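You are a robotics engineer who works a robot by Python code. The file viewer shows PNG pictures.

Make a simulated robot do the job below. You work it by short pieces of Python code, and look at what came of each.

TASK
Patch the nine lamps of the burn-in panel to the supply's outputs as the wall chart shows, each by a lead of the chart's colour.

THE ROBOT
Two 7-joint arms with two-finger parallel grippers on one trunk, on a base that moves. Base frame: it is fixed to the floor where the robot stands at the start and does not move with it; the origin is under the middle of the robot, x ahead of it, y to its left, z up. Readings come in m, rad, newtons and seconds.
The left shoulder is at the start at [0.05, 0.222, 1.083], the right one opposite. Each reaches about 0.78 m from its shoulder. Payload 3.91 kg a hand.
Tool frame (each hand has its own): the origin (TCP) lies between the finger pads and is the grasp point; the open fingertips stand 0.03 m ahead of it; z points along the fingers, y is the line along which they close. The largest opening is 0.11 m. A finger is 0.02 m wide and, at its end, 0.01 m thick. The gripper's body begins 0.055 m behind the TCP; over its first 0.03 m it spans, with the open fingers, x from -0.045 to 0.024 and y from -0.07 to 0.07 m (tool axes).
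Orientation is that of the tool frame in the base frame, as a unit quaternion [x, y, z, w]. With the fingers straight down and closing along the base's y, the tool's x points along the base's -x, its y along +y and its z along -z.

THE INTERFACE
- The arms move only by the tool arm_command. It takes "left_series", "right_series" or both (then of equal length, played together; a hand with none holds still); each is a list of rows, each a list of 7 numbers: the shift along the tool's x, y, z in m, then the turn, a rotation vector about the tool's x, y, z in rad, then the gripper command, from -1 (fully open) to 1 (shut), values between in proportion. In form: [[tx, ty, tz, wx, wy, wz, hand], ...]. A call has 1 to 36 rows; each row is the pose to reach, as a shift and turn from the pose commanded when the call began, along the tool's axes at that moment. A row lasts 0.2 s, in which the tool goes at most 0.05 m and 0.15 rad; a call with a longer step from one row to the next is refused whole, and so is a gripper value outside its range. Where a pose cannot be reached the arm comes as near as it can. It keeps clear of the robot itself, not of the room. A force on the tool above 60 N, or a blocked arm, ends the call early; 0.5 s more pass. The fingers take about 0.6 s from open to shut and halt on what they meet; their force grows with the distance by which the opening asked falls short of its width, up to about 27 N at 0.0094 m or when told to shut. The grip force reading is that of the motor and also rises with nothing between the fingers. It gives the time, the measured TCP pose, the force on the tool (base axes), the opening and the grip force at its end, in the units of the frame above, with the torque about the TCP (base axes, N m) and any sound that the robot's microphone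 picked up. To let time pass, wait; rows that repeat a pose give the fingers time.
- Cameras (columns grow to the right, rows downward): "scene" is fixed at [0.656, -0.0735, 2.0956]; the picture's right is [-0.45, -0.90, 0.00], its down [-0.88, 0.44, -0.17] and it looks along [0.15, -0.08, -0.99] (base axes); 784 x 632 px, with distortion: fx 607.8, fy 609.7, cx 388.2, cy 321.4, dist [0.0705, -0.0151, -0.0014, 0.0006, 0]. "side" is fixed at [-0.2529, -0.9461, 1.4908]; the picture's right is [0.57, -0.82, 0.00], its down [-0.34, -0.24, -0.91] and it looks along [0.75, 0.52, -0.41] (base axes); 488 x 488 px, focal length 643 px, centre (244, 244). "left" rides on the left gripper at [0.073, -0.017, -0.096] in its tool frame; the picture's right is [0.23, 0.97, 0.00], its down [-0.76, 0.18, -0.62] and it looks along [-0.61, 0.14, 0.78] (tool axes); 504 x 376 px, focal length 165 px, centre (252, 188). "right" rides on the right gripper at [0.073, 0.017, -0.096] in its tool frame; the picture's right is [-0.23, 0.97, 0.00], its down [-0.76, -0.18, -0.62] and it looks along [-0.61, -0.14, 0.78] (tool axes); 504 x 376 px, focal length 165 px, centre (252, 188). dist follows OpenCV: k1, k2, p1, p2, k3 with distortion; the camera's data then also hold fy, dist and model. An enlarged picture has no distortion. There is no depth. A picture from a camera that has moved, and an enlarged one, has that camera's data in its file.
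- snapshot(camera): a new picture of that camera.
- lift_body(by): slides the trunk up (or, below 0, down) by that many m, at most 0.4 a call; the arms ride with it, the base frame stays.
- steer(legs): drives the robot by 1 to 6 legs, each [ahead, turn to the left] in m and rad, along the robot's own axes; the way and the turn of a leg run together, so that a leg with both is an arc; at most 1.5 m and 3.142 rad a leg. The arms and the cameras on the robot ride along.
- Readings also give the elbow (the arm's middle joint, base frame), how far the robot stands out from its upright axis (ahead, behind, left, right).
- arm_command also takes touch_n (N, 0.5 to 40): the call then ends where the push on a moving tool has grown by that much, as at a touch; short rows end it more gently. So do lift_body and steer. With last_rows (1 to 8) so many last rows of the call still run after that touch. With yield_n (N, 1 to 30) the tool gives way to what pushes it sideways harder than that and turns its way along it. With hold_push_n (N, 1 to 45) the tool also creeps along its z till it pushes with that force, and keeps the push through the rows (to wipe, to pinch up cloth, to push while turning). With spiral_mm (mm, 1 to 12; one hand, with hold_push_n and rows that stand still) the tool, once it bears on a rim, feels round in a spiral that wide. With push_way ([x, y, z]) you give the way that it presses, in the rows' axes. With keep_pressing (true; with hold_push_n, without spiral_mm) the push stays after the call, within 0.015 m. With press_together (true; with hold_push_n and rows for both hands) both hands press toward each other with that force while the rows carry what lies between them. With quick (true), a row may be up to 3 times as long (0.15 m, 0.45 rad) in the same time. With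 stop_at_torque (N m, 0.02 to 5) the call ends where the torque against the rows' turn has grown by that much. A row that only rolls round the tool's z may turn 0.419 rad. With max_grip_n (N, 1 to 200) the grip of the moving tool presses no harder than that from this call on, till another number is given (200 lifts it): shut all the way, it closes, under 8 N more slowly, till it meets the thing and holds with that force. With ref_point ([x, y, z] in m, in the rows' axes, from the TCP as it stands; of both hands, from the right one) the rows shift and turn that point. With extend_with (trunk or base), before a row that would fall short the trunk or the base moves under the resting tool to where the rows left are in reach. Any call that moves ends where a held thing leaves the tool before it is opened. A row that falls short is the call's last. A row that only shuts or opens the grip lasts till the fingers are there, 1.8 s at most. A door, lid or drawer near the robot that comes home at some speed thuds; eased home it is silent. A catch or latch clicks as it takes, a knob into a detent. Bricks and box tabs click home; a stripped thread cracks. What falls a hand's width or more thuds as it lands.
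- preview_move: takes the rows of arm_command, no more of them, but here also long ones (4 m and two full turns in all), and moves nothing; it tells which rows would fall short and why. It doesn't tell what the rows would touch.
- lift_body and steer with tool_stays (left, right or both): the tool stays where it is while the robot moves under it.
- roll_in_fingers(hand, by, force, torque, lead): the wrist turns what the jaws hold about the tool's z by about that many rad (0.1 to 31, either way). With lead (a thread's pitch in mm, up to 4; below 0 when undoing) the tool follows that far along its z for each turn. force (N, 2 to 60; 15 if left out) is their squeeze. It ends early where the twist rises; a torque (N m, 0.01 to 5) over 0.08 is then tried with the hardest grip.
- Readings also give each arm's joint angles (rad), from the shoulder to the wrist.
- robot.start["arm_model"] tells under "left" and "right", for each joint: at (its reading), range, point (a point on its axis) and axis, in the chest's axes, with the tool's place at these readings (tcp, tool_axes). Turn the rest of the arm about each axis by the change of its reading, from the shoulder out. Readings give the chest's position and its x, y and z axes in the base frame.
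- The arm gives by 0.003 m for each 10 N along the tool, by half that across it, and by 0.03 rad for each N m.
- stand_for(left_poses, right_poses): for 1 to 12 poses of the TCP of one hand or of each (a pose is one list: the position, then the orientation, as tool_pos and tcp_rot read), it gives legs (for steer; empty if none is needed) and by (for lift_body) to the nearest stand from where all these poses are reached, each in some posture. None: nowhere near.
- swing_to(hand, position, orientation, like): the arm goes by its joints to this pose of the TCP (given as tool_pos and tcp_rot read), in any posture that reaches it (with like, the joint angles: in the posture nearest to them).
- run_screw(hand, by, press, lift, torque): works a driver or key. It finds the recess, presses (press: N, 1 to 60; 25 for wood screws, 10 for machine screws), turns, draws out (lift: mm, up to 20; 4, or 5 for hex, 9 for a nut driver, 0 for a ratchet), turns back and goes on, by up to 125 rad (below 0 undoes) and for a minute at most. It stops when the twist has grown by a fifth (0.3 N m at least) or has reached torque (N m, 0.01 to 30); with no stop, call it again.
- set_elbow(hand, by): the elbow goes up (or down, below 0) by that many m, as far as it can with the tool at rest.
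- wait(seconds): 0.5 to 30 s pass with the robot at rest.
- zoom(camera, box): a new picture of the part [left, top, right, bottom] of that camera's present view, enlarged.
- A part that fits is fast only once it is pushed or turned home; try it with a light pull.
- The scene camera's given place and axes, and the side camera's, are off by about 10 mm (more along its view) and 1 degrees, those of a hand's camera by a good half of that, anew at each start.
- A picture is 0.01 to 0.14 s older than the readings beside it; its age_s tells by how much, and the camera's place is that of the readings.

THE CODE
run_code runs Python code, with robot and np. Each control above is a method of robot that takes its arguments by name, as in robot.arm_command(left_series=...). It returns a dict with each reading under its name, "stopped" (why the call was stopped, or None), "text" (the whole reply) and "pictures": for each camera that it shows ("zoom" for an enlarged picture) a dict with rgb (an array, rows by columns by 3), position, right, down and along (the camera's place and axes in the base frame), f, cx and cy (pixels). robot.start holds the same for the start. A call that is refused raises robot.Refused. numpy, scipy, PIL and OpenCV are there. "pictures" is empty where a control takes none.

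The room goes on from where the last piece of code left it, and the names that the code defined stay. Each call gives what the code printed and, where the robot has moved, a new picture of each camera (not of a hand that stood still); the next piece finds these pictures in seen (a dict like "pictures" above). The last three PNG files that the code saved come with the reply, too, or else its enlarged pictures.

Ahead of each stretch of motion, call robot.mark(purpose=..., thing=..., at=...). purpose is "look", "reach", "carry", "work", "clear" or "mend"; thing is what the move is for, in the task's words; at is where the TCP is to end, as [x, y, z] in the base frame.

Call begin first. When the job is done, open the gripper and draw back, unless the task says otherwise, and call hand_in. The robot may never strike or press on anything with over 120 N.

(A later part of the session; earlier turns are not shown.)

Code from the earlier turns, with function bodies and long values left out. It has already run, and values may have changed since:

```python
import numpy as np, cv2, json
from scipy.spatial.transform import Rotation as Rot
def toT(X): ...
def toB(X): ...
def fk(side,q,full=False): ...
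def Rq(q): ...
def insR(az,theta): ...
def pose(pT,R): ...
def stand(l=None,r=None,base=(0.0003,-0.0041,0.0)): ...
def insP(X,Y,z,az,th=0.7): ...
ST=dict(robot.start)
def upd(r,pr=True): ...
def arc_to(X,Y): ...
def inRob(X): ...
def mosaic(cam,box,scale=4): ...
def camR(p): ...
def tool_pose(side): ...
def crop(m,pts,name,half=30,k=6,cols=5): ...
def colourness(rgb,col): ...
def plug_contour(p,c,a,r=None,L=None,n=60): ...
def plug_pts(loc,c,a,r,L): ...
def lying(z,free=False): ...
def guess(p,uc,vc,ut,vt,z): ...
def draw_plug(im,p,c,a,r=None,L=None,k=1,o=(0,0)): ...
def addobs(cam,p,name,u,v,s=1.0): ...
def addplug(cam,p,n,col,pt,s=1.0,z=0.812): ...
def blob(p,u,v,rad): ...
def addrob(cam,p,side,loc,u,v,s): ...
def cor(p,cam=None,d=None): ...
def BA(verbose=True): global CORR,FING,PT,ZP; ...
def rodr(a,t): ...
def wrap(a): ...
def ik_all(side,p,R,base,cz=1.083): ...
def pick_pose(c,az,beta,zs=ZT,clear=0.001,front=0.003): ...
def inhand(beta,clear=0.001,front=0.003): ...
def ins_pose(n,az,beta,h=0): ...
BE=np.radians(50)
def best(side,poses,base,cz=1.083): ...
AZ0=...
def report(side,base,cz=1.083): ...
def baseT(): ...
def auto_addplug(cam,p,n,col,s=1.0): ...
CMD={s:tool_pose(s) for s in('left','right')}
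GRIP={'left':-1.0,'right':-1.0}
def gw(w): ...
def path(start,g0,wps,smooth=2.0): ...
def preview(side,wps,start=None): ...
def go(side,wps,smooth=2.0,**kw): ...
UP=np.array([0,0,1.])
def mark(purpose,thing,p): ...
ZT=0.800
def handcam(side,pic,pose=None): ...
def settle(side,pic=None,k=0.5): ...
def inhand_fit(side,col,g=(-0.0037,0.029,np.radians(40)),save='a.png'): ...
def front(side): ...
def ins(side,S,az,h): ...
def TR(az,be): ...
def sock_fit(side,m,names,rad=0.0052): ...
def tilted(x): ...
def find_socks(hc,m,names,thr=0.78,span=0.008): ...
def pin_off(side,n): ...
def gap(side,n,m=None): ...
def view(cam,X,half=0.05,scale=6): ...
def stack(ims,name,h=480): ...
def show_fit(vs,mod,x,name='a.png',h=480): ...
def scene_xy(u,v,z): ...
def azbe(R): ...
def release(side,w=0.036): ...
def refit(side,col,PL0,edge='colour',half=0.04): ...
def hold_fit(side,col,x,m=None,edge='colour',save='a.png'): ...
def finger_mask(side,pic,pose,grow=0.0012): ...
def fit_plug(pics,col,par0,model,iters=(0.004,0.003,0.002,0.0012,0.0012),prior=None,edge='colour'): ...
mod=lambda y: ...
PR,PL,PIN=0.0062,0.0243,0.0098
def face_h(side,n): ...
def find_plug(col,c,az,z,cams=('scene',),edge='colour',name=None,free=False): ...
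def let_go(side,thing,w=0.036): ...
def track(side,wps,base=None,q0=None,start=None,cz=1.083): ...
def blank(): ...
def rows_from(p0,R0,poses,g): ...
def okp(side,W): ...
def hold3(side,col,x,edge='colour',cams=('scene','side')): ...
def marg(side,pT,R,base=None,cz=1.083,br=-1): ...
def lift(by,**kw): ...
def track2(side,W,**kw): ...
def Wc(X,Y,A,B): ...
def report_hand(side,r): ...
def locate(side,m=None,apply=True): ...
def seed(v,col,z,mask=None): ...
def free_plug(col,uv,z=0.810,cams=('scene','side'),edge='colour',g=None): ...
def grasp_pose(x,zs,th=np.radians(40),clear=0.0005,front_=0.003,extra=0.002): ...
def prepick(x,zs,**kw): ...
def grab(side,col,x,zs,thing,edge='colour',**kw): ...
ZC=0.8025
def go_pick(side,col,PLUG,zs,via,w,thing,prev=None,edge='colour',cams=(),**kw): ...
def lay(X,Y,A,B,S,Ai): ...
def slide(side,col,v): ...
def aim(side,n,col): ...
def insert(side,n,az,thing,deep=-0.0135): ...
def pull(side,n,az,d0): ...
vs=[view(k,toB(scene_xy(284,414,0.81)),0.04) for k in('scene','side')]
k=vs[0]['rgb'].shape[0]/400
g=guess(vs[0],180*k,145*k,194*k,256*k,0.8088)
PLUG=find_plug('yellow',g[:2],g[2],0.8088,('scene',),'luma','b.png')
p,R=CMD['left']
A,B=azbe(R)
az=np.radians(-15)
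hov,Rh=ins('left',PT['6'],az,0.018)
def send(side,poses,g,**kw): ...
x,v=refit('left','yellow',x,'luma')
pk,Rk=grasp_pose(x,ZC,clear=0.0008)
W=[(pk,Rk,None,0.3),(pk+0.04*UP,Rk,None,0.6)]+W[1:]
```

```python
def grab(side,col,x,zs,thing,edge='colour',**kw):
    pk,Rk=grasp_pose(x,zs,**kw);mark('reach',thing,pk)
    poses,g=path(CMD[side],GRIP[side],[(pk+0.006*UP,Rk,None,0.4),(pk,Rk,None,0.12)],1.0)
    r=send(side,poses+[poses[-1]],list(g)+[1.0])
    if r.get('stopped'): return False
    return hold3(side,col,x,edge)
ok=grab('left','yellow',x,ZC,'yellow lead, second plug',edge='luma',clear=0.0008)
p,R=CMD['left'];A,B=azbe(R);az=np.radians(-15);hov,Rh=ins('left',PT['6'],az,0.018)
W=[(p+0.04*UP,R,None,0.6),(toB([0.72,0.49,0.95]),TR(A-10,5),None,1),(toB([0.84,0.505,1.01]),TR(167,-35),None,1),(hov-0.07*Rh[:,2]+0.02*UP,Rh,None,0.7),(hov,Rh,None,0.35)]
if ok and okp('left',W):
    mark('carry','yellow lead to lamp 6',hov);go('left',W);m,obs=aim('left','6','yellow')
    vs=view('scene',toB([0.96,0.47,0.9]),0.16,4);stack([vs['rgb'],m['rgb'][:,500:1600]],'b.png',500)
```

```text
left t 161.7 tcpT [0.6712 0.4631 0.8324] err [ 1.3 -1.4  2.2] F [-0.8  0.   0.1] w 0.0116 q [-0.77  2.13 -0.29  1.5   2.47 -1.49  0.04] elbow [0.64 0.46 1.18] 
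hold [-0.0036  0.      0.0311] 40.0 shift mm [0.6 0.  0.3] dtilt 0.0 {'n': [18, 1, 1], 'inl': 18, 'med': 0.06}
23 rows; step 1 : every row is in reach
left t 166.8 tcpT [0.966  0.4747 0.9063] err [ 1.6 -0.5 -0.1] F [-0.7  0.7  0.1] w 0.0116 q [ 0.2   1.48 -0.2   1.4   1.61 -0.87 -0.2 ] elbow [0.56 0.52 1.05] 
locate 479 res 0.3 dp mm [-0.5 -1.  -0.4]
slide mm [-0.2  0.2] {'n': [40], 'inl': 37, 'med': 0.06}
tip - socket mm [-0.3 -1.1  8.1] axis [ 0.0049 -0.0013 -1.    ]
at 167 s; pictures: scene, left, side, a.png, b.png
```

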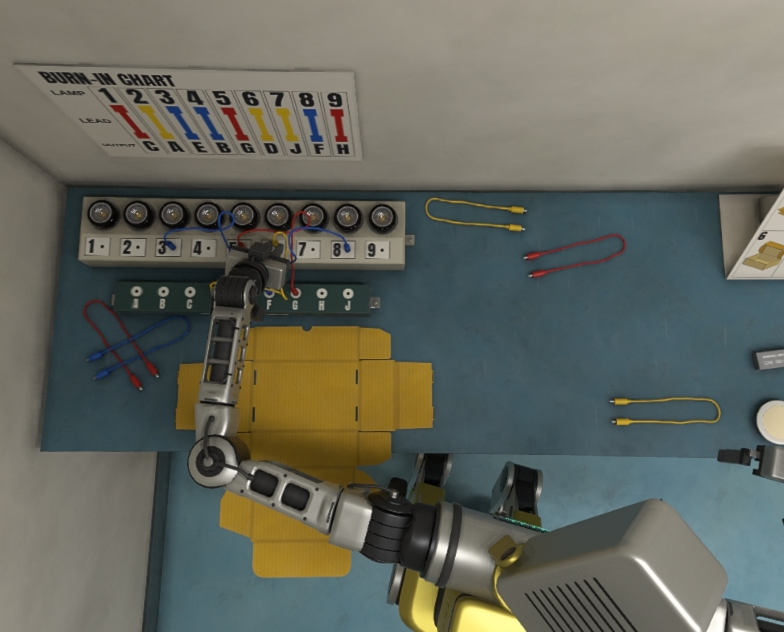

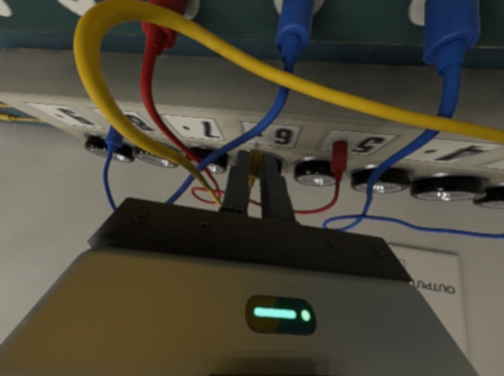

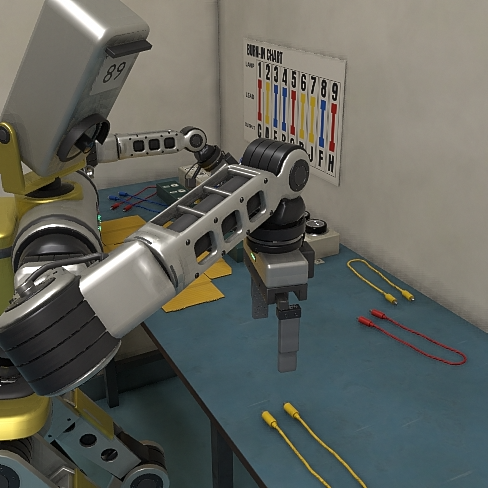

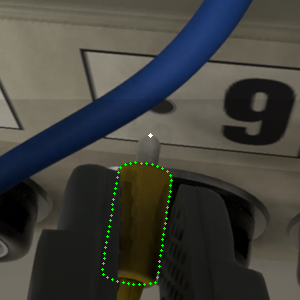

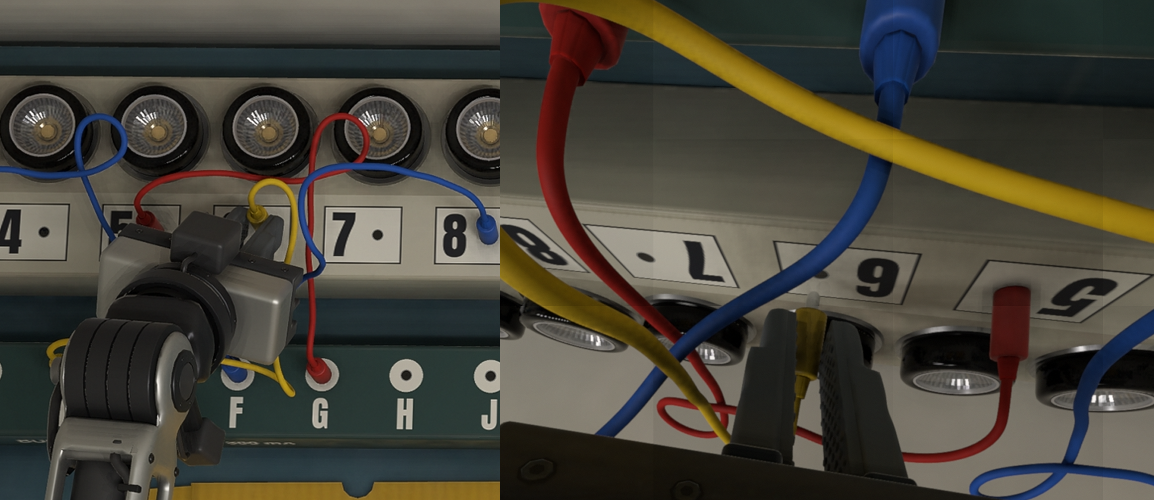

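```python
ok=insert('left','6',az,'yellow lead: plug into lamp 6')
v=view('left',PT['6']+0.012*UP,0.035);stack([v['rgb']],'a.png',300)
print(ST['right_joint angles'],toT(ST['right_tool_pos']),azbe(tool_pose('right')[1]))
```

```text
left t 168.3 tcpT [0.9642 0.476  0.8943] err [-0.1  0.7  4. ] F [-1.7  0.3  5.4] w 0.0116 q [ 0.19  1.46 -0.2   1.39  1.6  -0.85 -0.2 ] elbow [0.56 0.52 1.05] 
face at 6.1
left t 169.7 tcpT [0.9649 0.4748 0.889 ] err [ 0.6 -0.4 14.2] F [-7.3 -0.1 17.2] w 0.0116 q [ 0.17  1.45 -0.2   1.38  1.6  -0.82 -0.21] elbow [0.56 0.52 1.05] ['heard: snap']
locate 7 res 0.1 dp mm [-0.4 -0.1 -1.1]
face - socket mm [ 0.7 -0.5  0.1]
left t 170.6 tcpT [0.9657 0.475  0.8882] err [ 1.4 -0.2 -2.3] F [ 1.2  1.7 -2.4] w 0.0116 q [ 0.2   1.44 -0.21  1.39  1.57 -0.86 -0.2 ] elbow [0.56 0.52 1.05] 
locate 7 res 0.1 dp mm [-0.3 -0.7  0.3]
face - socket mm [ 0.9 -0.7  0.1]
HOLDS
[-0.054, 1.894, 0.539, 2.039, -1.051, 1.824, -2.508] [ 0.5516 -0.3809  1.077 ] (np.float64(164.75613620108155), np.float64(0.04124939598304006))
at 171 s; pictures: scene, left, side, a.png
```

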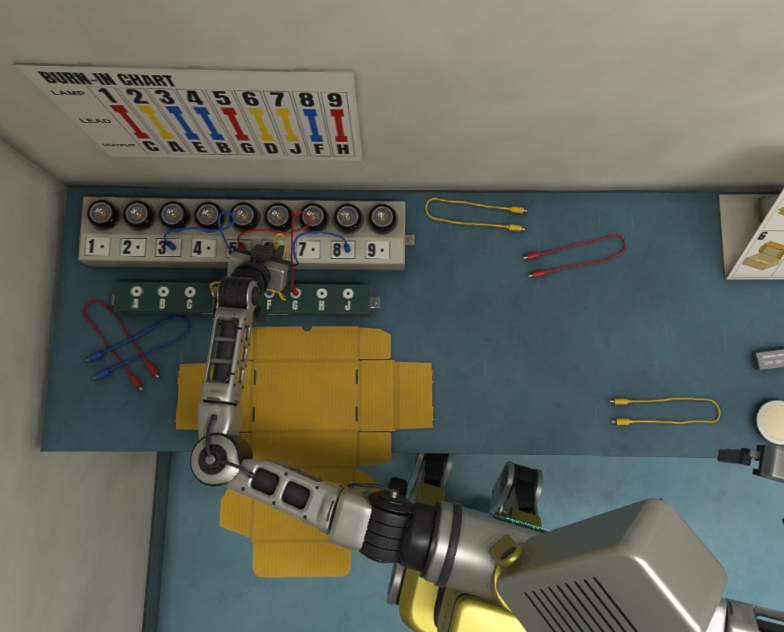

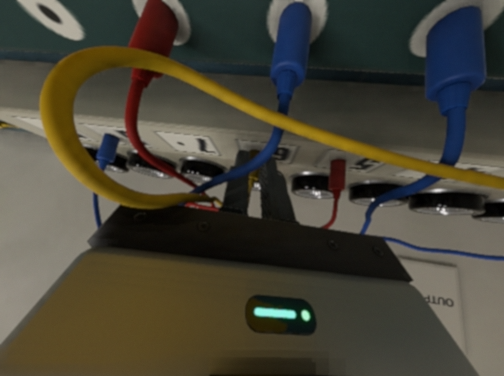

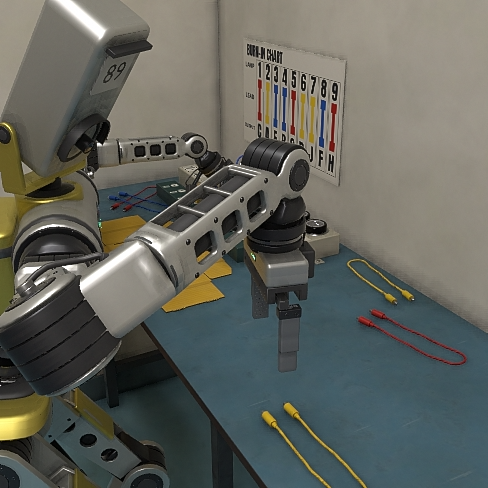

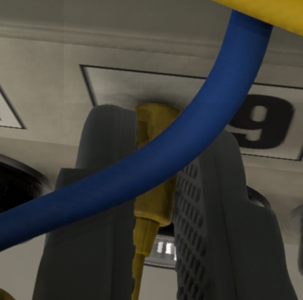

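```python
blank()
for base in [(0.385,-0.18,-25),(0.385,-0.18,-35),(0.375,-0.14,-35),(0.365,-0.10,-40),(0.375,-0.14,-45)]:
    b=(base[0],base[1],np.radians(base[2]));cz=1.086
    def mm(p,R):
        o,d=ik_all('left',p,R,b,cz);return (marg('left',toT(p),R,b,cz),round(float(d),2))
    print(base,'leg dist',round(np.hypot(0.65-b[0],-0.007-b[1]),3))
    print('  picks',{n:mm(*pick_pose(toT(PT[n]),AZ0[n],BE,ZT)) for n in('Y1a','R1a','R1b','Y2a','Y2b')})
    print('  ins',{n+str(a):mm(*ins_pose(n,np.radians(a),BE)) for n,a in(('J',-40),('H',-40),('H',-20),('7',0),('7',20),('9',0))})
    print('  free',{str(c):mm(*pick_pose(c[:2],np.radians(c[2]),BE,ZT)) for c in((0.83,0.02,-130),(0.8,0.08,-150),(0.88,0.05,-110))})
    print('  top',[mm(toB(c),TR(A,B)) for c,A,B in(([0.76,0.03,1.15],170,-20),([0.76,0.15,1.16],120,-35),([0.80,0.24,1.02],130,-40))])
```

```text
(0.385, -0.18, -25) leg dist 0.316
  picks {'Y1a': (0.53, 0.57), 'R1a': (0.17, 0.54), 'R1b': (0.15, 0.57), 'Y2a': (0.17, 0.45), 'Y2b': (0.19, 0.46)}
  ins {'J-40': (0.5, 0.49), 'H-40': (0.62, 0.54), 'H-20': (0.5, 0.49), '70': (0.68, 0.51), '720': (0.66, 0.48), '90': (0.62, 0.4)}
  free {'(0.83, 0.02, -130)': (0.48, 0.46), '(0.8, 0.08, -150)': (0.32, 0.47), '(0.88, 0.05, -110)': (0.52, 0.48)}
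  top [(0.31, 0.3), (0.31, 0.38), (0.3, 0.4)]
(0.385, -0.18, -35) leg dist 0.316
  picks {'Y1a': (0.57, 0.55), 'R1a': (0.19, 0.51), 'R1b': (0.19, 0.54), 'Y2a': (0.32, 0.42), 'Y2b': (0.32, 0.43)}
  ins {'J-40': (0.57, 0.5), 'H-40': (0.54, 0.55), 'H-20': (0.6, 0.5), '70': (0.53, 0.51), '720': (0.45, 0.48), '90': (0.36, 0.4)}
  free {'(0.83, 0.02, -130)': (0.46, 0.44), '(0.8, 0.08, -150)': (0.42, 0.45), '(0.88, 0.05, -110)': (0.4, 0.47)}
  top [(0.26, 0.29), (0.13, 0.39), (0.12, 0.41)]
(0.375, -0.14, -35) leg dist 0.305
  picks {'Y1a': (0.6, 0.55), 'R1a': (0.17, 0.53), 'R1b': (0.16, 0.56), 'Y2a': (0.25, 0.46), 'Y2b': (0.27, 0.47)}
  ins {'J-40': (0.46, 0.47), 'H-40': (0.61, 0.52), 'H-20': (0.49, 0.47), '70': (0.46, 0.49), '720': (0.43, 0.46), '90': (0.4, 0.38)}
  free {'(0.83, 0.02, -130)': (0.41, 0.44), '(0.8, 0.08, -150)': (0.42, 0.45), '(0.88, 0.05, -110)': (0.38, 0.46)}
  top [(0.26, 0.29), (0.21, 0.36), (0.13, 0.37)]
(0.365, -0.1, -40) leg dist 0.3
  picks {'Y1a': (0.67, 0.55), 'R1a': (0.16, 0.54), 'R1b': (0.13, 0.57), 'Y2a': (0.23, 0.48), 'Y2b': (0.24, 0.49)}
  ins {'J-40': (0.44, 0.45), 'H-40': (0.57, 0.5), 'H-20': (0.48, 0.45), '70': (0.4, 0.47), '720': (0.35, 0.44), '90': (0.34, 0.36)}
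  free {'(0.83, 0.02, -130)': (0.4, 0.43), '(0.8, 0.08, -150)': (0.45, 0.44), '(0.88, 0.05, -110)': (0.37, 0.45)}
  top [(0.25, 0.29), (0.21, 0.35), (0.06, 0.35)]
(0.375, -0.14, -45) leg dist 0.305
  picks {'Y1a': (0.62, 0.54), 'R1a': (0.15, 0.5), 'R1b': (0.16, 0.53), 'Y2a': (0.34, 0.43), 'Y2b': (0.32, 0.44)}
  ins {'J-40': (0.5, 0.49), 'H-40': (0.28, 0.54), 'H-20': (0.51, 0.49), '70': (0.58, 0.5), '720': (0.45, 0.46), '90': (0.23, 0.38)}
  free {'(0.83, 0.02, -130)': (0.49, 0.43), '(0.8, 0.08, -150)': (0.43, 0.44), '(0.88, 0.05, -110)': (0.48, 0.45)}
  top [(0.17, 0.28), (0.05, 0.38), (0.17, 0.39)]
at 171 s; pictures: none, as the robot has not moved
```

```python
p,R=CMD['left']
park=toB([0.745,0.41,1.0])
W=[(p-0.08*R[:,2]+0.01*UP,R,None,0.5),(toB([0.83,0.48,1.01]),TR(180,-25),None,0.9),(park,TR(225,5),gw(0.032),1)]
if okp('left',W):
    let_go('left','yellow lead at lamp 6',0.026)
    mark('clear','yellow lead at lamp 6',park);go('left',W)
vs=view('scene',toB([0.96,0.47,0.9]),0.16,4);stack([vs['rgb']],'a.png',500)
```

```text
15 rows; step 1 : every row is in reach
left t 171.3 tcpT [0.9641 0.4757 0.8899] err [-0.2  0.4  1.2] F [ 0.   0.1 -0.2] w 0.0254 q [ 0.2   1.45 -0.21  1.39  1.58 -0.85 -0.2 ] elbow [0.56 0.51 1.05] 
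left t 175.1 tcpT [0.7458 0.4089 1.0012] err [ 0.8 -1.1  1.2] F [-0.3 -0.3 -0.6] w 0.0311 q [ 0.26  2.29 -0.48  1.92  2.28 -1.3   1.  ] elbow [0.49 0.47 1.27]
at 175 s; pictures: scene, left, side, a.png
```

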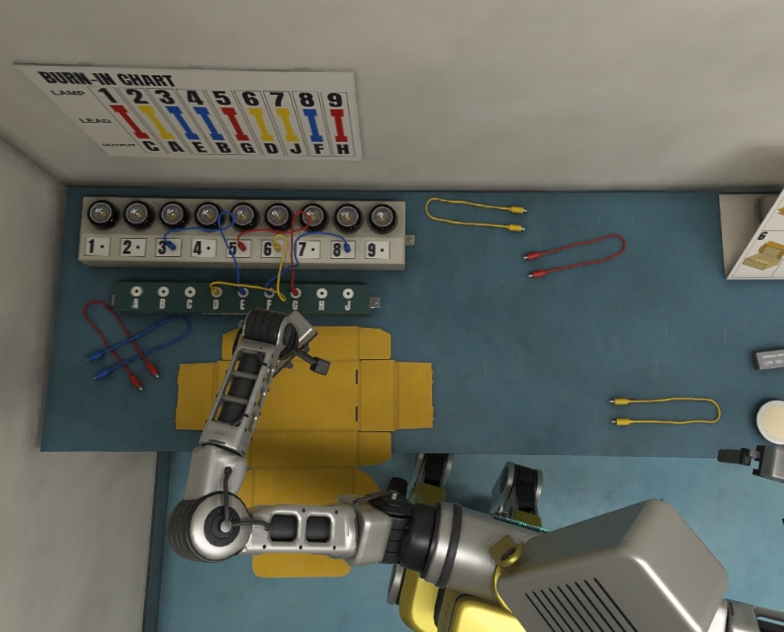

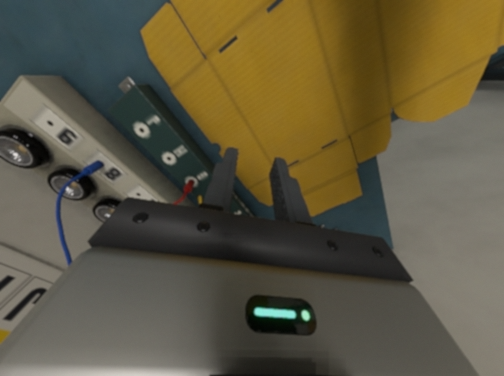

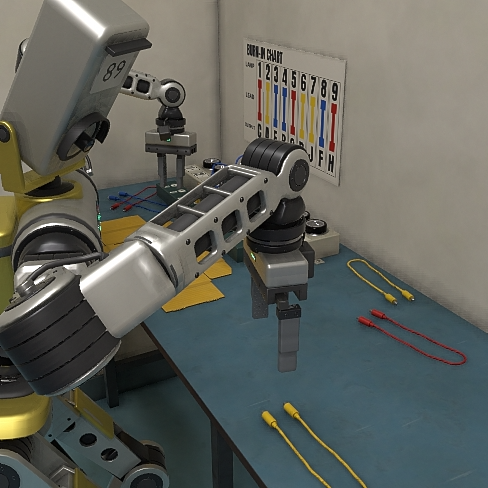

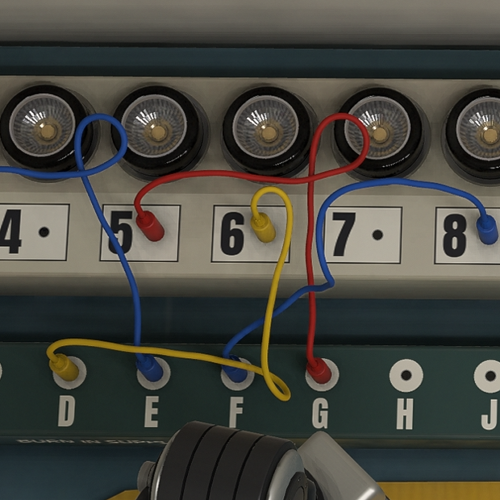

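```python
def drive(legs,**kw):
    b0=np.array(ST['robot x, y, heading']);r=upd(robot.steer(legs=[[float(a),float(t)] for a,t in legs],**kw))
    for s in CMD:
        CMD[s]=tool_pose(s)
    ex=[l for l in r['text'].split('\n') if l.split(':')[0] not in robot.start and 'joints allow' not in l and 'mean force' not in l];print(ex);return r
X,Y,h=baseT();X1,Y1=X-0.10*np.cos(h),Y-0.10*np.sin(h);tx,ty,th=0.378,-0.16,np.radians(-30)
h1=np.arctan2(ty-Y1,tx-X1);legs=[[-0.10,0],[0,h1-h],[np.hypot(tx-X1,ty-Y1),0],[0,th-h1]];print(legs)
mark('reach','yellow lead at the back of the bench',toB([0.85,0.10,1.0]))
r=drive(legs);blank()
```

```text
[[-0.1, 0], [0, np.float64(-0.79562941740164)], [np.float64(0.2531513434006496), 0], [0, np.float64(0.5385841374915373)]]
t 184.2 stopped stopped in leg 3: the robot was blocked (the scanner: something stands in the base's way); the commanded pose is now the measured one baseT [ 0.3688 -0.1407] -60.4 chest z 1.0845
['stops so far: 2', "stopped in leg 3: the robot was blocked (the scanner: something stands in the base's way); the commanded pose is now the measured one"]
at 184 s; pictures: scene, right, left, side
```

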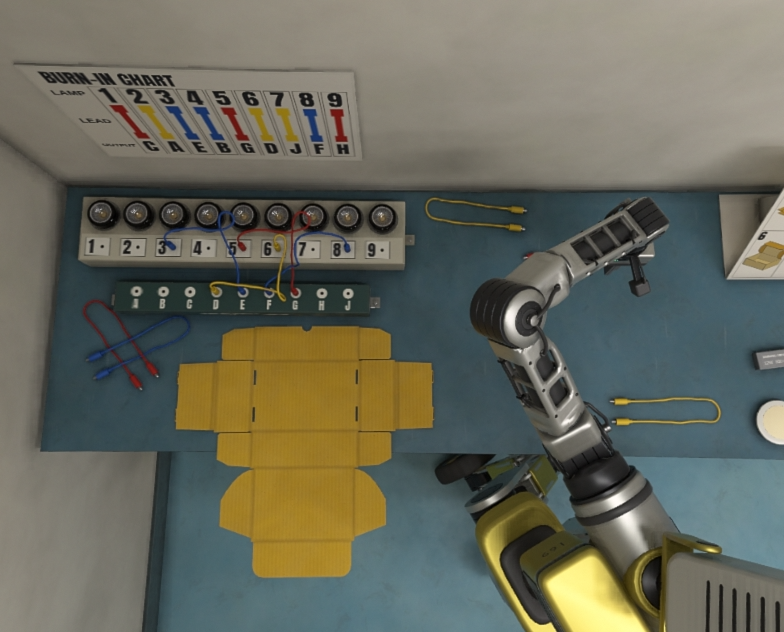

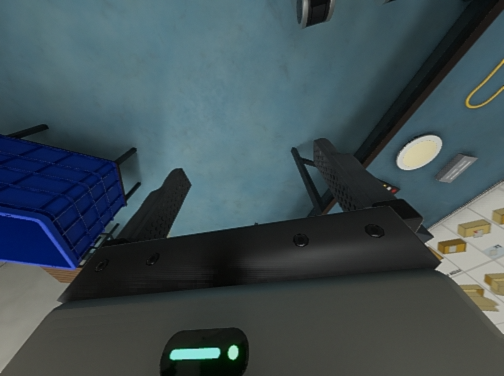

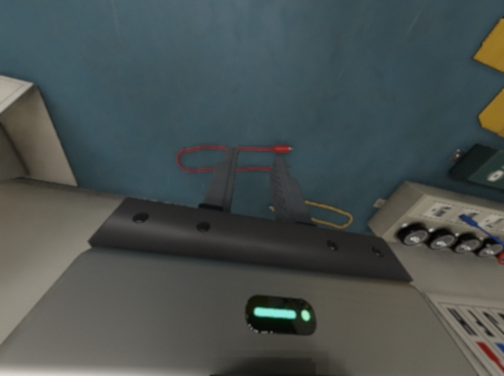

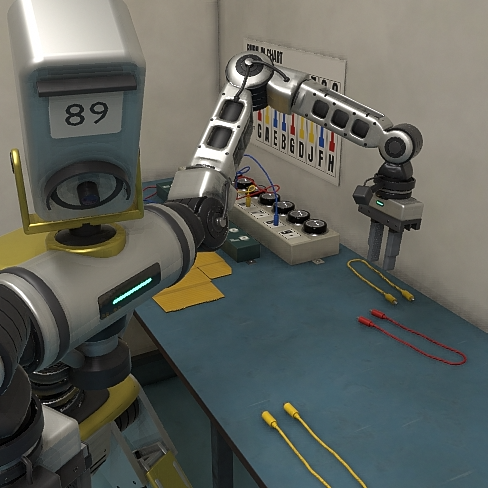

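```python
r=drive([[0,np.radians(-34)-baseT()[2]]]);blank()
b=baseT()
PLUG=free_plug('yellow',(517,229),0.8062,('scene',));PLUG[2]=ZT+PR;PLUG[4]=0
pre,Rk=prepick(PLUG,ZT)
o,d=ik_all('left',pre,Rk,b,ST['chest position'][2]);Q,E,mg=o;k=(Q[:,5]<0)&(mg>0.25);print(d);print(np.c_[Q[k],E[k],mg[k]].round(2)[::3])
p,R=CMD['left'];print(toT(p),azbe(R),ST['left_joint angles'])
W=[(pre+0.04*UP,Rk,gw(0.032),1),(pre,Rk,None,0.5),(*grasp_pose(PLUG,ZT),None,0.5)];track2('left',W);okp('left',W)
```

```text
t 186.1 stopped None baseT [ 0.3672 -0.1428] -34.4 chest z 1.0845
['stops so far: 2']
plug [ 1.0477 -0.0475  0.8082] [-95.7863   6.0017] {'n': [72], 'inl': 71, 'med': 0.15}
0.5538606236691755
[[ 1.65  0.51  2.27  0.82 -1.52 -1.71  0.8   0.83 -0.    1.09  0.3 ]
 [ 0.7   0.89 -0.03  0.82  1.55 -1.69  1.64  0.78  0.13  0.95  0.31]
 [ 0.73  0.99 -0.3   0.82  1.79 -1.59  1.63  0.78  0.15  0.97  0.42]
 [ 0.82  1.09 -0.61  0.82  2.03 -1.49  1.59  0.78  0.16  0.99  0.52]
 [ 0.99  1.16 -1.01  0.82  2.28 -1.4   1.53  0.78  0.16  1.02  0.58]
 [ 1.24  1.19 -1.48  0.82  2.53 -1.33  1.45  0.79  0.17  1.04  0.33]]
[0.8635 0.0793 1.0009] (np.float64(206.03367021979452), np.float64(5.158887623007675)) [0.264, 2.286, -0.483, 1.923, 2.278, -1.295, 1.002]
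cost 0.9 min margin 0.25 end q [ 0.76  1.02 -0.51  0.78  1.94 -1.49  1.56] elbow [0.78 0.15 0.98]
14 rows; step 1 : every row is in reach
at 186 s; pictures: scene, right, left, side, a.png
```

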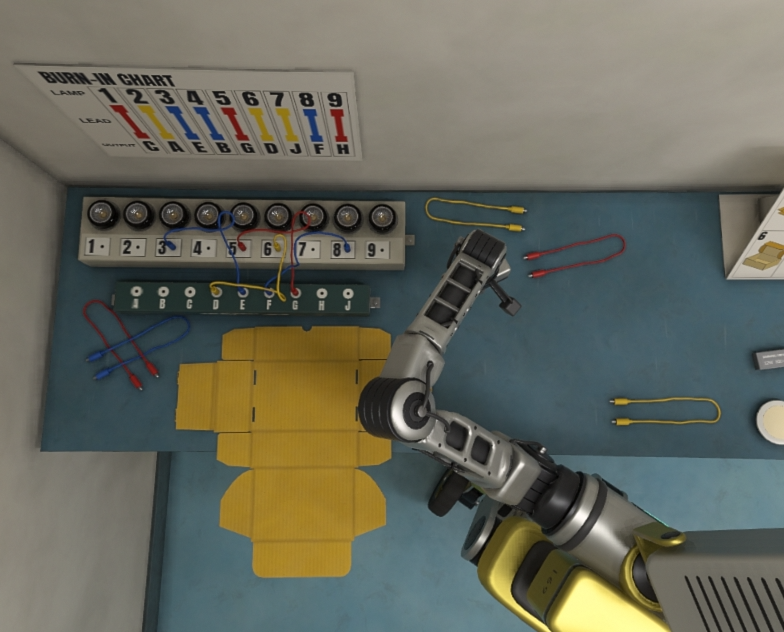

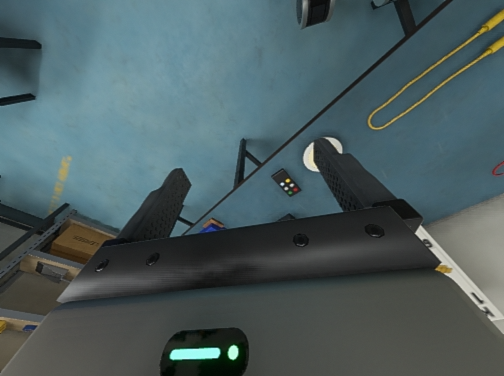

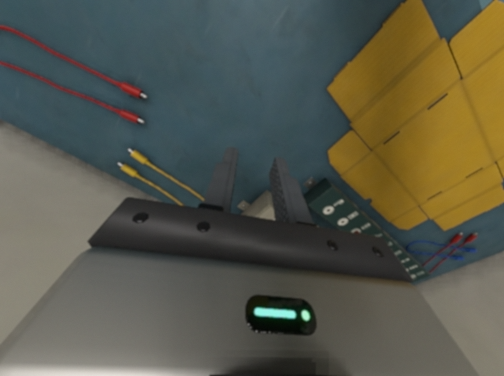

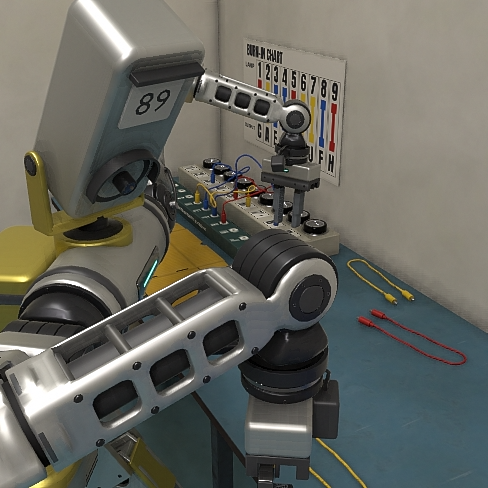

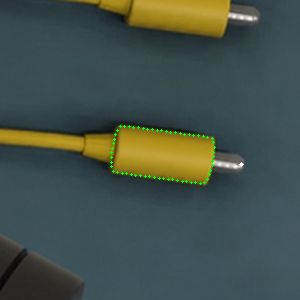

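```python
x=go_pick('left','yellow',PLUG,ZT,[],0.030,'yellow lead, first plug')
```

```text
13 rows; step 1 : left hand would fall short: row 10, 11, 12, 13 (row 10: joint 1, 5 at its end (1 is at the shoulder); short by 0.011 m and 0.052 rad; another posture of the arm reaches the last pose; with extend_with the robot looks for a place from which the rows are in reach)
cost 0.9 min margin 0.25 end q [ 0.78  1.06 -0.5   0.82  1.95 -1.52  1.61] elbow [0.78 0.15 0.99]
at 186 s; pictures: scene, side
```

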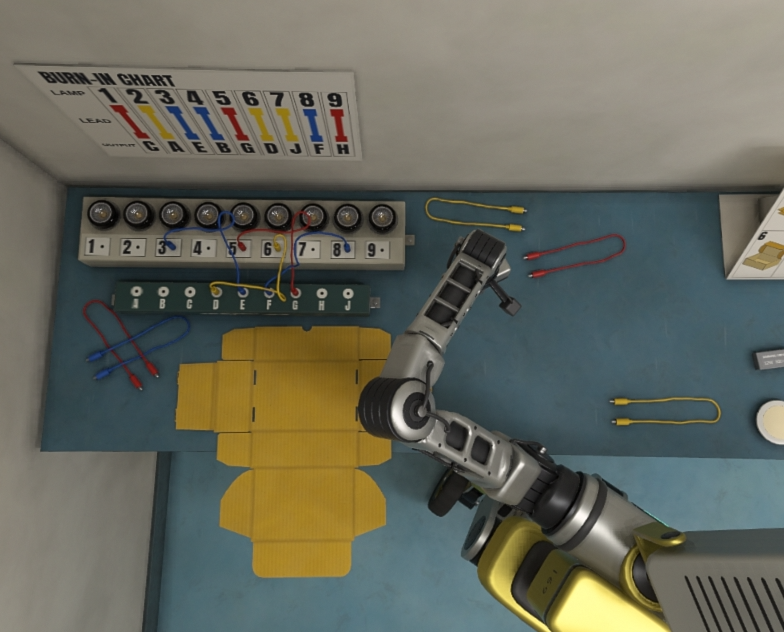

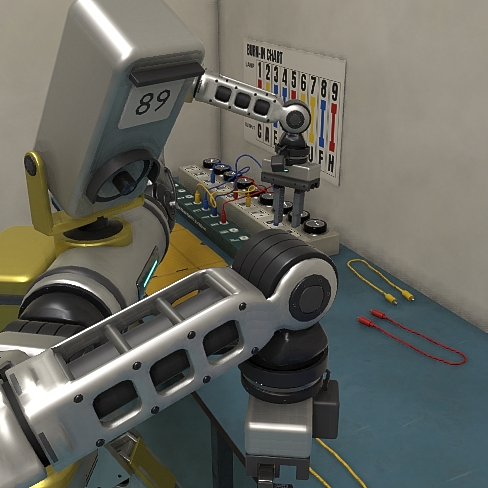

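```python
def fkT(side,q,base=None,cz=None):
    b=base or baseT();pos,Rt,pts,_=fk(side,q,True);Rb=Rot.from_euler('z',b[2]).as_matrix();c=np.array([b[0],b[1],cz or ST['chest position'][2]])
    return Rb@pos+c,Rb@Rt,pts@Rb.T+c
def pickq(side,p,R,like):
    o,d=ik_all(side,p,R,baseT(),ST['chest position'][2]);Q,E,mg=o;i=np.argmin(((Q-like)**2).sum(1)+0.05/(mg+0.01));return Q[i],mg[i]
def swing(side,p,R,q):
    r=upd(robot.swing_to(hand=side,position=[float(v) for v in p],orientation=[float(v) for v in Rot.from_matrix(R).as_quat()],like=[float(v) for v in q]),False)
    CMD[side]=tool_pose(side) if r.get('stopped') else (np.array(p),R);report_hand(side,r);return r
tgt=pre+0.055*UP+toB([-0.03,0,0]);q1,mg=pickq('left',tgt,Rk,np.array([1.3,1.2,-1.4,1.0,2.3,-1.45,1.5]));print(q1,mg)
q0=np.array(ST['left_joint angles'])
for t in np.linspace(0,1,7):
    pos,Rt,pts=fkT('left',q0+(q1-q0)*t);print(pos.round(3),'wrist',pts[5].round(3),'elbow',pts[3].round(2))
blank()
mark('reach','yellow lead, first plug',tgt)
r=swing('left',tgt,Rk,q1)
W=[(pre+0.01*UP,Rk,gw(0.030),0.7),(pre,Rk,None,0.5)]
if okp('left',W+[(*grasp_pose(PLUG,ZT),None,0.5)]):
    go('left',W,1.5);settle('left',k=0.7);x,v=refit('left','yellow',PLUG);show_fit([v],tilted,x,h=300)
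```

```text
[ 1.3028  1.3692 -1.4192  1.1308  2.4489 -1.2958  1.641 ] 0.41346585294338256
[0.863 0.078 1.001] wrist [0.879 0.085 1.19 ] elbow [0.64 0.22 1.27]
[0.889 0.093 0.988] wrist [0.9   0.14  1.172] elbow [0.64 0.25 1.23]
[0.914 0.097 0.967] wrist [0.921 0.179 1.138] elbow [0.65 0.27 1.18]
[0.939 0.087 0.942] wrist [0.946 0.194 1.099] elbow [0.67 0.27 1.14]
[0.966 0.062 0.921] wrist [0.974 0.188 1.062] elbow [0.7  0.26 1.1 ]
[0.993 0.025 0.909] wrist [1.004 0.163 1.038] elbow [0.73 0.24 1.08]
[ 1.02  -0.019  0.909] wrist [1.034 0.125 1.031] elbow [0.76 0.21 1.07]
left t 188.4 tcpT [ 1.0192 -0.0199  0.9089] err [-1.3 -0.1  0. ] F [-0.4  0.4  0. ] w 0.0311 q [ 1.25  1.36 -1.34  1.13  2.42 -1.31  1.66] elbow [0.76 0.21 1.06] 
6 rows; step 1 : every row is in reach
left t 189.8 tcpT [ 1.0512 -0.0204  0.853 ] err [ 0.7 -0.7 -0.9] F [ 0.4  0.7 -0.1] w 0.0304 q [ 1.16  1.18 -1.34  0.82  2.45 -1.35  1.49] elbow [0.79 0.17 1.03] 
plug [ 1.0483 -0.0486  0.8062] [-97.9784   0.    ] moved mm [ 0.6 -1.1] {'n': [72], 'inl': 66, 'med': 0.11}
at 190 s; pictures: scene, left, side, a.png
```

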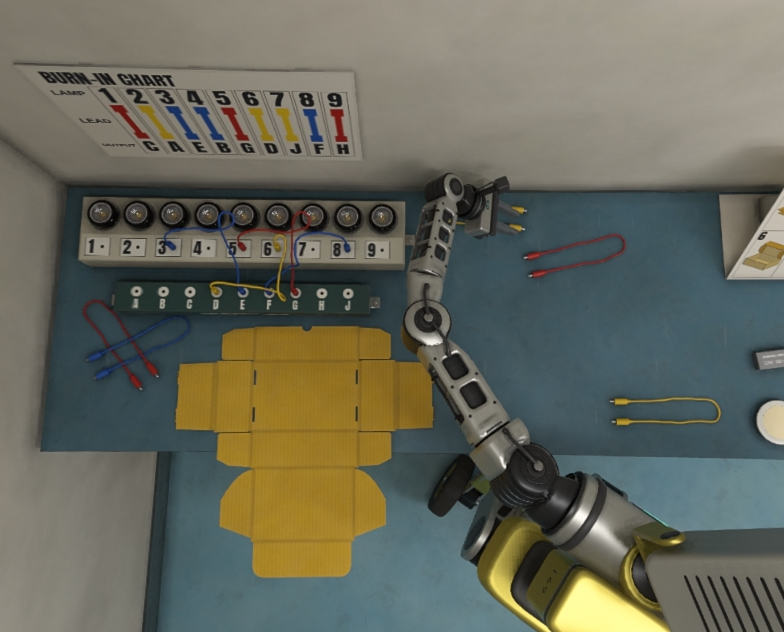

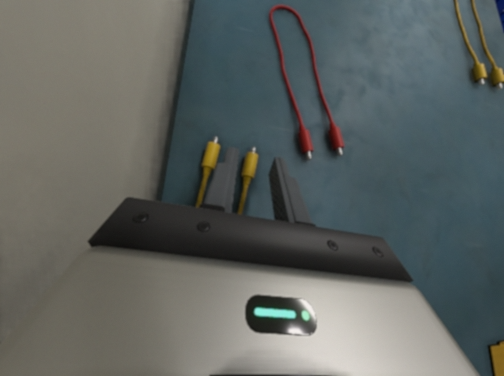

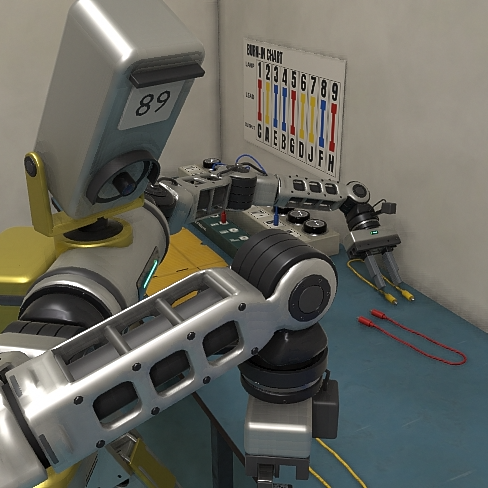

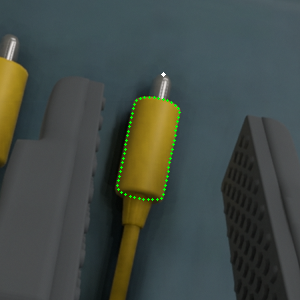

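```python
ok=grab('left','yellow',x,ZT,'yellow lead, first plug')
p,R=CMD['left'];A,B=azbe(R);az=np.radians(-40);hov,Rh=ins('left',PT['J'],az,0.018)
if ok:
  for X,Y,A2,B2 in [(0.72,0.13,115,-35),(0.74,0.13,120,-38),(0.76,0.12,125,-40)]:
    W1=[(p+0.04*UP-toB([0.01,0,0]),R,None,0.5),(toB([0.95,0.02,0.98]),TR(240,20),None,1),(toB([0.84,0.07,1.14]),TR(175,-18),None,1),(toB([X,Y,1.17]),TR(A2,B2),None,0.65)]
    W2=[(toB([X+0.03,Y+0.05,1.09]),TR(A2+5,B2),None,0.55),(toB([0.82,0.28,1.0]),TR(133,-40),None,0.8),(hov+0.035*UP,Rh,None,0.8),(hov,Rh,None,0.4)];W=W1+W2
    o=track2('left',W)
    if okp('left',W+[(ins('left',PT['J'],az,-0.014)[0],Rh,None,0.4)]):
        mark('carry','yellow lead to output J',hov);go('left',W1,2.5);go('left',W2,2.0);m,obs=aim('left','J','yellow');break
```

```text
left t 191.3 tcpT [ 1.0488 -0.0268  0.8284] err [-2.3  1.8  1. ] F [ 0.  -0.2 -0.5] w 0.0114 q [ 1.12  1.11 -1.33  0.73  2.46 -1.36  1.4 ] elbow [0.79 0.15 1.02] 
hold [-0.0019  0.      0.0293] 40.6 shift mm [ 0.2  1.5 -0.2] dtilt 0.6 {'n': [38, 37, 34], 'inl': 90, 'med': 0.12}
cost 1004.3 min margin 0.06 end q [ 2.23  2.35 -1.66  1.4   1.66 -1.51 -1.03] elbow [0.53 0.29 0.96]
40 rows; step 2 : left hand would fall short: row 7, 8, 9, 10, 11, 12, 13, 14, 15, 16, 17, 18 (row 7: joint 1, 6 at its end (1 is at the shoulder); short by 0.028 m and 0.175 rad; another posture of the arm reaches the last pose; with extend_with the robot looks for a place from which the rows are in reach)
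cost 1004.1 min margin 0.01 end q [ 2.15  2.35 -1.67  1.4   1.73 -1.46 -1.04] elbow [0.53 0.29 0.97]
39 rows; step 2 : left hand would fall short: row 7, 8, 9, 10, 11, 12, 13, 14, 15, 16, 17, 18 (row 7: joint 1, 6 at its end (1 is at the shoulder); short by 0.009 m and 0.052 rad; another posture of the arm reaches the last pose; with extend_with the robot looks for a place from which the rows are in reach)
cost 1004.2 min margin 0.06 end q [ 2.23  2.35 -1.66  1.4   1.66 -1.51 -1.03] elbow [0.53 0.29 0.96]
39 rows; step 2 : left hand would fall short: row 7, 8, 9, 10, 11, 12, 13, 14, 15, 16, 17, 18 (row 7: joint 6 at its end (1 is at the shoulder); short by 0.018 m and 0.122 rad; another posture of the arm reaches the last pose; with extend_with the robot looks for a place from which the rows are in reach)
at 191 s; pictures: scene, left, side, a.png
```

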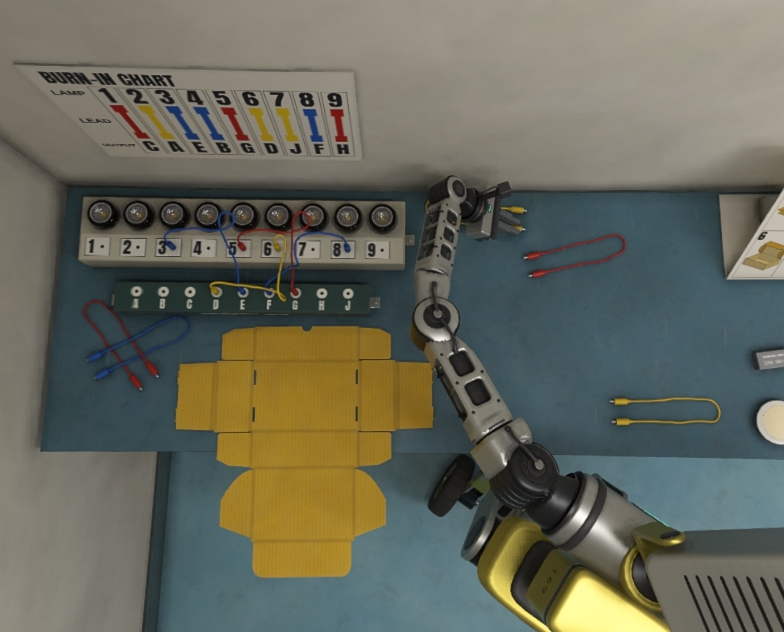

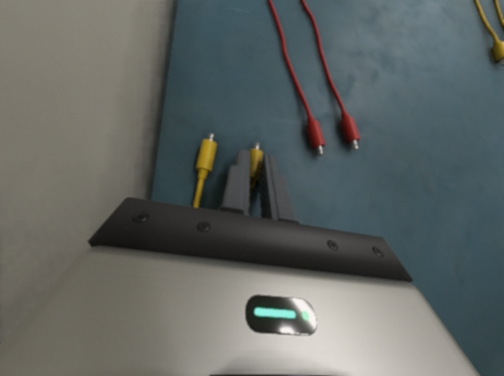

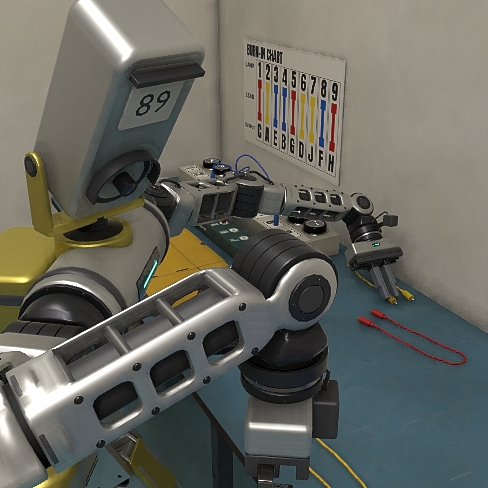

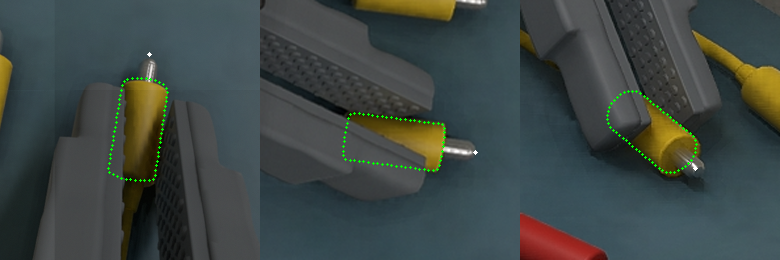

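```python
blank();cands=[]
for Z in (1.13,1.09,1.05):
  for X,Y in ((0.73,0.12),(0.77,0.12),(0.73,0.04)):
    for A2,B2 in ((125,-20),(150,-15),(125,-40)):
      W1=[(p+0.04*UP-toB([0.01,0,0]),R,None,0.5),(toB([0.95,0.0,0.96]),TR(240,25),None,1),(toB([0.84,0.02,Z-0.03]),TR(185,-5),None,1),(toB([X,Y,Z]),TR(A2,B2),None,0.65)]
      W2=[(toB([0.81,0.27,1.0]),TR(135,-38),None,0.7),(hov+0.035*UP,Rh,None,0.8),(hov,Rh,None,0.4)];W=W1+W2
      poses,g=path(CMD['left'],1,W);st=int(np.ceil(len(poses)/36));sel=list(range(len(poses)-1,-1,-st))[::-1]
      t=robot.preview_move(left_series=rows_from(*CMD['left'],[poses[i] for i in sel],1))['text']
      print(Z,X,Y,A2,B2,len(poses),'OK' if 'every row' in t else t[28:120])
      if 'every row' in t: cands.append((Z,X,Y,A2,B2,W))
```

```text
1.13 0.73 0.12 125 -20 35 row 15, 16, 17, 18, 19, 20, 21, 22, 23, 24, 25, 26, 27, 28, 29, 30, 31, 32, 33, 34, 35 (row 
1.13 0.73 0.12 150 -15 33 row 15, 16, 17, 18, 19, 20, 21, 22, 23, 24, 25, 26, 27, 28, 29, 30, 31, 32, 33 (row 15: join
1.13 0.73 0.12 125 -40 36 row 15, 16, 17, 18, 19, 20, 21, 22, 23, 24, 25, 26, 27, 28, 29, 30, 31, 32, 33, 34, 35, 36 (
1.13 0.77 0.12 125 -20 35 row 15, 16, 17, 18, 19, 20, 21, 22, 23, 24, 25, 26, 27, 28, 29, 30, 31, 32, 33, 34, 35 (row 
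1.13 0.77 0.12 150 -15 32 row 15, 16, 17, 18, 19, 20, 21, 22, 23, 24, 25, 26, 27, 28, 29, 30, 31, 32 (row 15: joint 1,
1.13 0.77 0.12 125 -40 36 row 15, 16, 17, 18, 19, 20, 21, 22, 23, 24, 25, 26, 27, 28, 29, 30, 31, 32, 33, 34, 35, 36 (
1.13 0.73 0.04 125 -20 37 row 8, 9, 10, 11, 12, 13, 14, 15, 16, 17, 18, 19 (row 8: joint 1, 6 at its end (1 is at the 
1.13 0.73 0.04 150 -15 34 row 15, 16, 17, 18, 19, 20, 21, 22, 23, 24, 25, 26, 27, 28, 29, 30, 31, 32, 33, 34 (row 15: 
1.13 0.73 0.04 125 -40 38 row 8, 9, 10, 11, 12, 13, 14, 15, 16, 17, 18, 19 (row 8: joint 1, 6 at its end (1 is at the 
1.09 0.73 0.12 125 -20 34 row 15, 16, 17, 18, 19, 20, 21, 22, 23, 24, 25, 26, 27, 28, 29, 30, 31, 32, 33 (row 15: join
1.09 0.73 0.12 150 -15 32 row 15, 16, 17, 18, 19, 20, 21, 22, 23, 24, 25, 26, 27, 28, 29, 30, 31, 32 (row 15: joint 1,
1.09 0.73 0.12 125 -40 35 row 15, 16, 17, 18, 19, 20, 21, 22, 23, 24, 25, 26, 27, 28, 29, 30, 31, 32, 33 (row 15: join
1.09 0.77 0.12 125 -20 34 row 15, 16, 17, 18, 19, 20, 21, 22, 23, 24, 25, 26, 27, 28, 29, 30, 31, 32 (row 15: joint 1,
1.09 0.77 0.12 150 -15 31 row 14, 15, 16, 17, 18, 19, 20, 21, 22, 23, 24, 25, 26, 27, 28, 29, 30 (row 14: joint 6 at i
1.09 0.77 0.12 125 -40 35 row 15, 16, 17, 18, 19, 20, 21, 22, 23, 24, 25, 26, 27, 28, 29, 30, 31, 32, 33, 34, 35 (row 
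1.09 0.73 0.04 125 -20 37 row 8, 9, 10, 11, 12, 13, 14, 15, 16, 17, 18, 19 (row 8: joint 6 at its end (1 is at the sho
1.09 0.73 0.04 150 -15 33 row 15, 16, 17, 18, 19, 20, 21, 22, 23, 24, 25, 26, 27, 28, 29, 30, 31, 32 (row 15: joint 1,
1.09 0.73 0.04 125 -40 37 row 8, 9, 10 (row 8: joint 6 at its end (1 is at the shoulder); short by 0.017 m and 0.122 r
1.05 0.73 0.12 125 -20 34 OK
1.05 0.73 0.12 150 -15 31 OK
1.05 0.73 0.12 125 -40 35 OK
1.05 0.77 0.12 125 -20 34 OK
1.05 0.77 0.12 150 -15 31 OK
1.05 0.77 0.12 125 -40 34 OK
1.05 0.73 0.04 125 -20 36 OK
1.05 0.73 0.04 150 -15 33 OK
1.05 0.73 0.04 125 -40 37 row 11, 12 (row 11: joint 4 at its end (1 is at the shoulder); short by 0.004 m and 0.035 ra
at 191 s; pictures: scene, side
```

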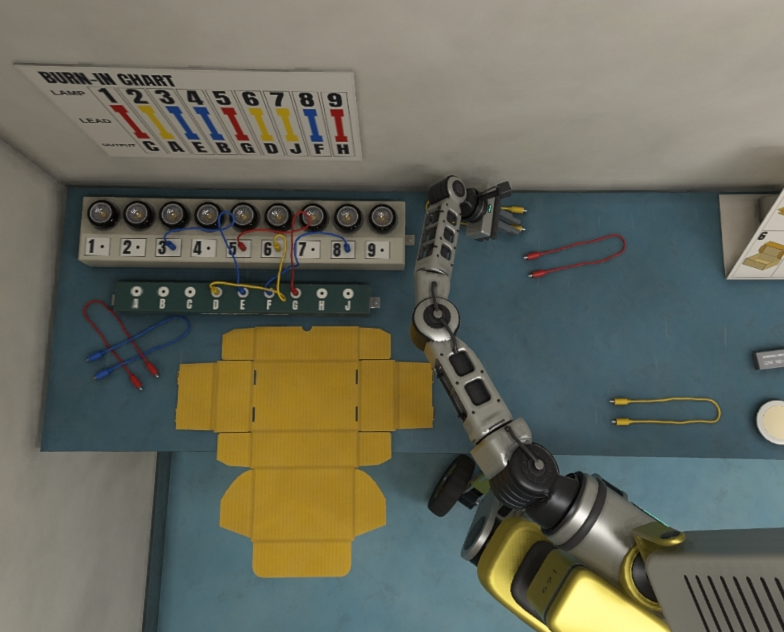

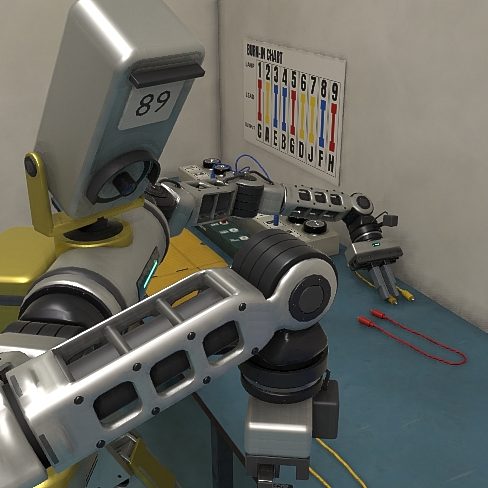

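```python
W=[c for c in cands if c[:5]==(1.05,0.73,0.04,125,-20)][0][5];track2('left',W)
if okp('left',W+[(ins('left',PT['J'],az,-0.014)[0],Rh,None,0.4)]):
    mark('carry','yellow lead to output J',hov);r=go('left',W,2.0)
    if not r.get('stopped'): settle('left',k=0.8);m,obs=aim('left','J','yellow')
```

```text
cost 3.5 min margin 0.05 end q [ 2.31  2.36 -1.64  1.4   1.6  -1.57 -1.03] elbow [0.54 0.28 0.95]
38 rows; step 2 : every row is in reach
left t 198.9 tcpT [0.8773 0.3334 0.8919] err [ 0.2 -0.3  0.8] F [-0.4 -0.6 -0.4] w 0.0117 q [ 2.16  2.35 -1.67  1.41  1.72 -1.46 -1.04] elbow [0.53 0.29 0.98] 
locate 7HJ res 0.4 dp mm [-0.   0.7 -0.2]
slide mm [-1.3 -0.1] {'n': [40], 'inl': 38, 'med': 0.06}
tip - socket mm [ 0.2  0.6 10. ] axis [ 0.0017  0.0028 -1.    ]
at 199 s; pictures: scene, left, side, a.png
```

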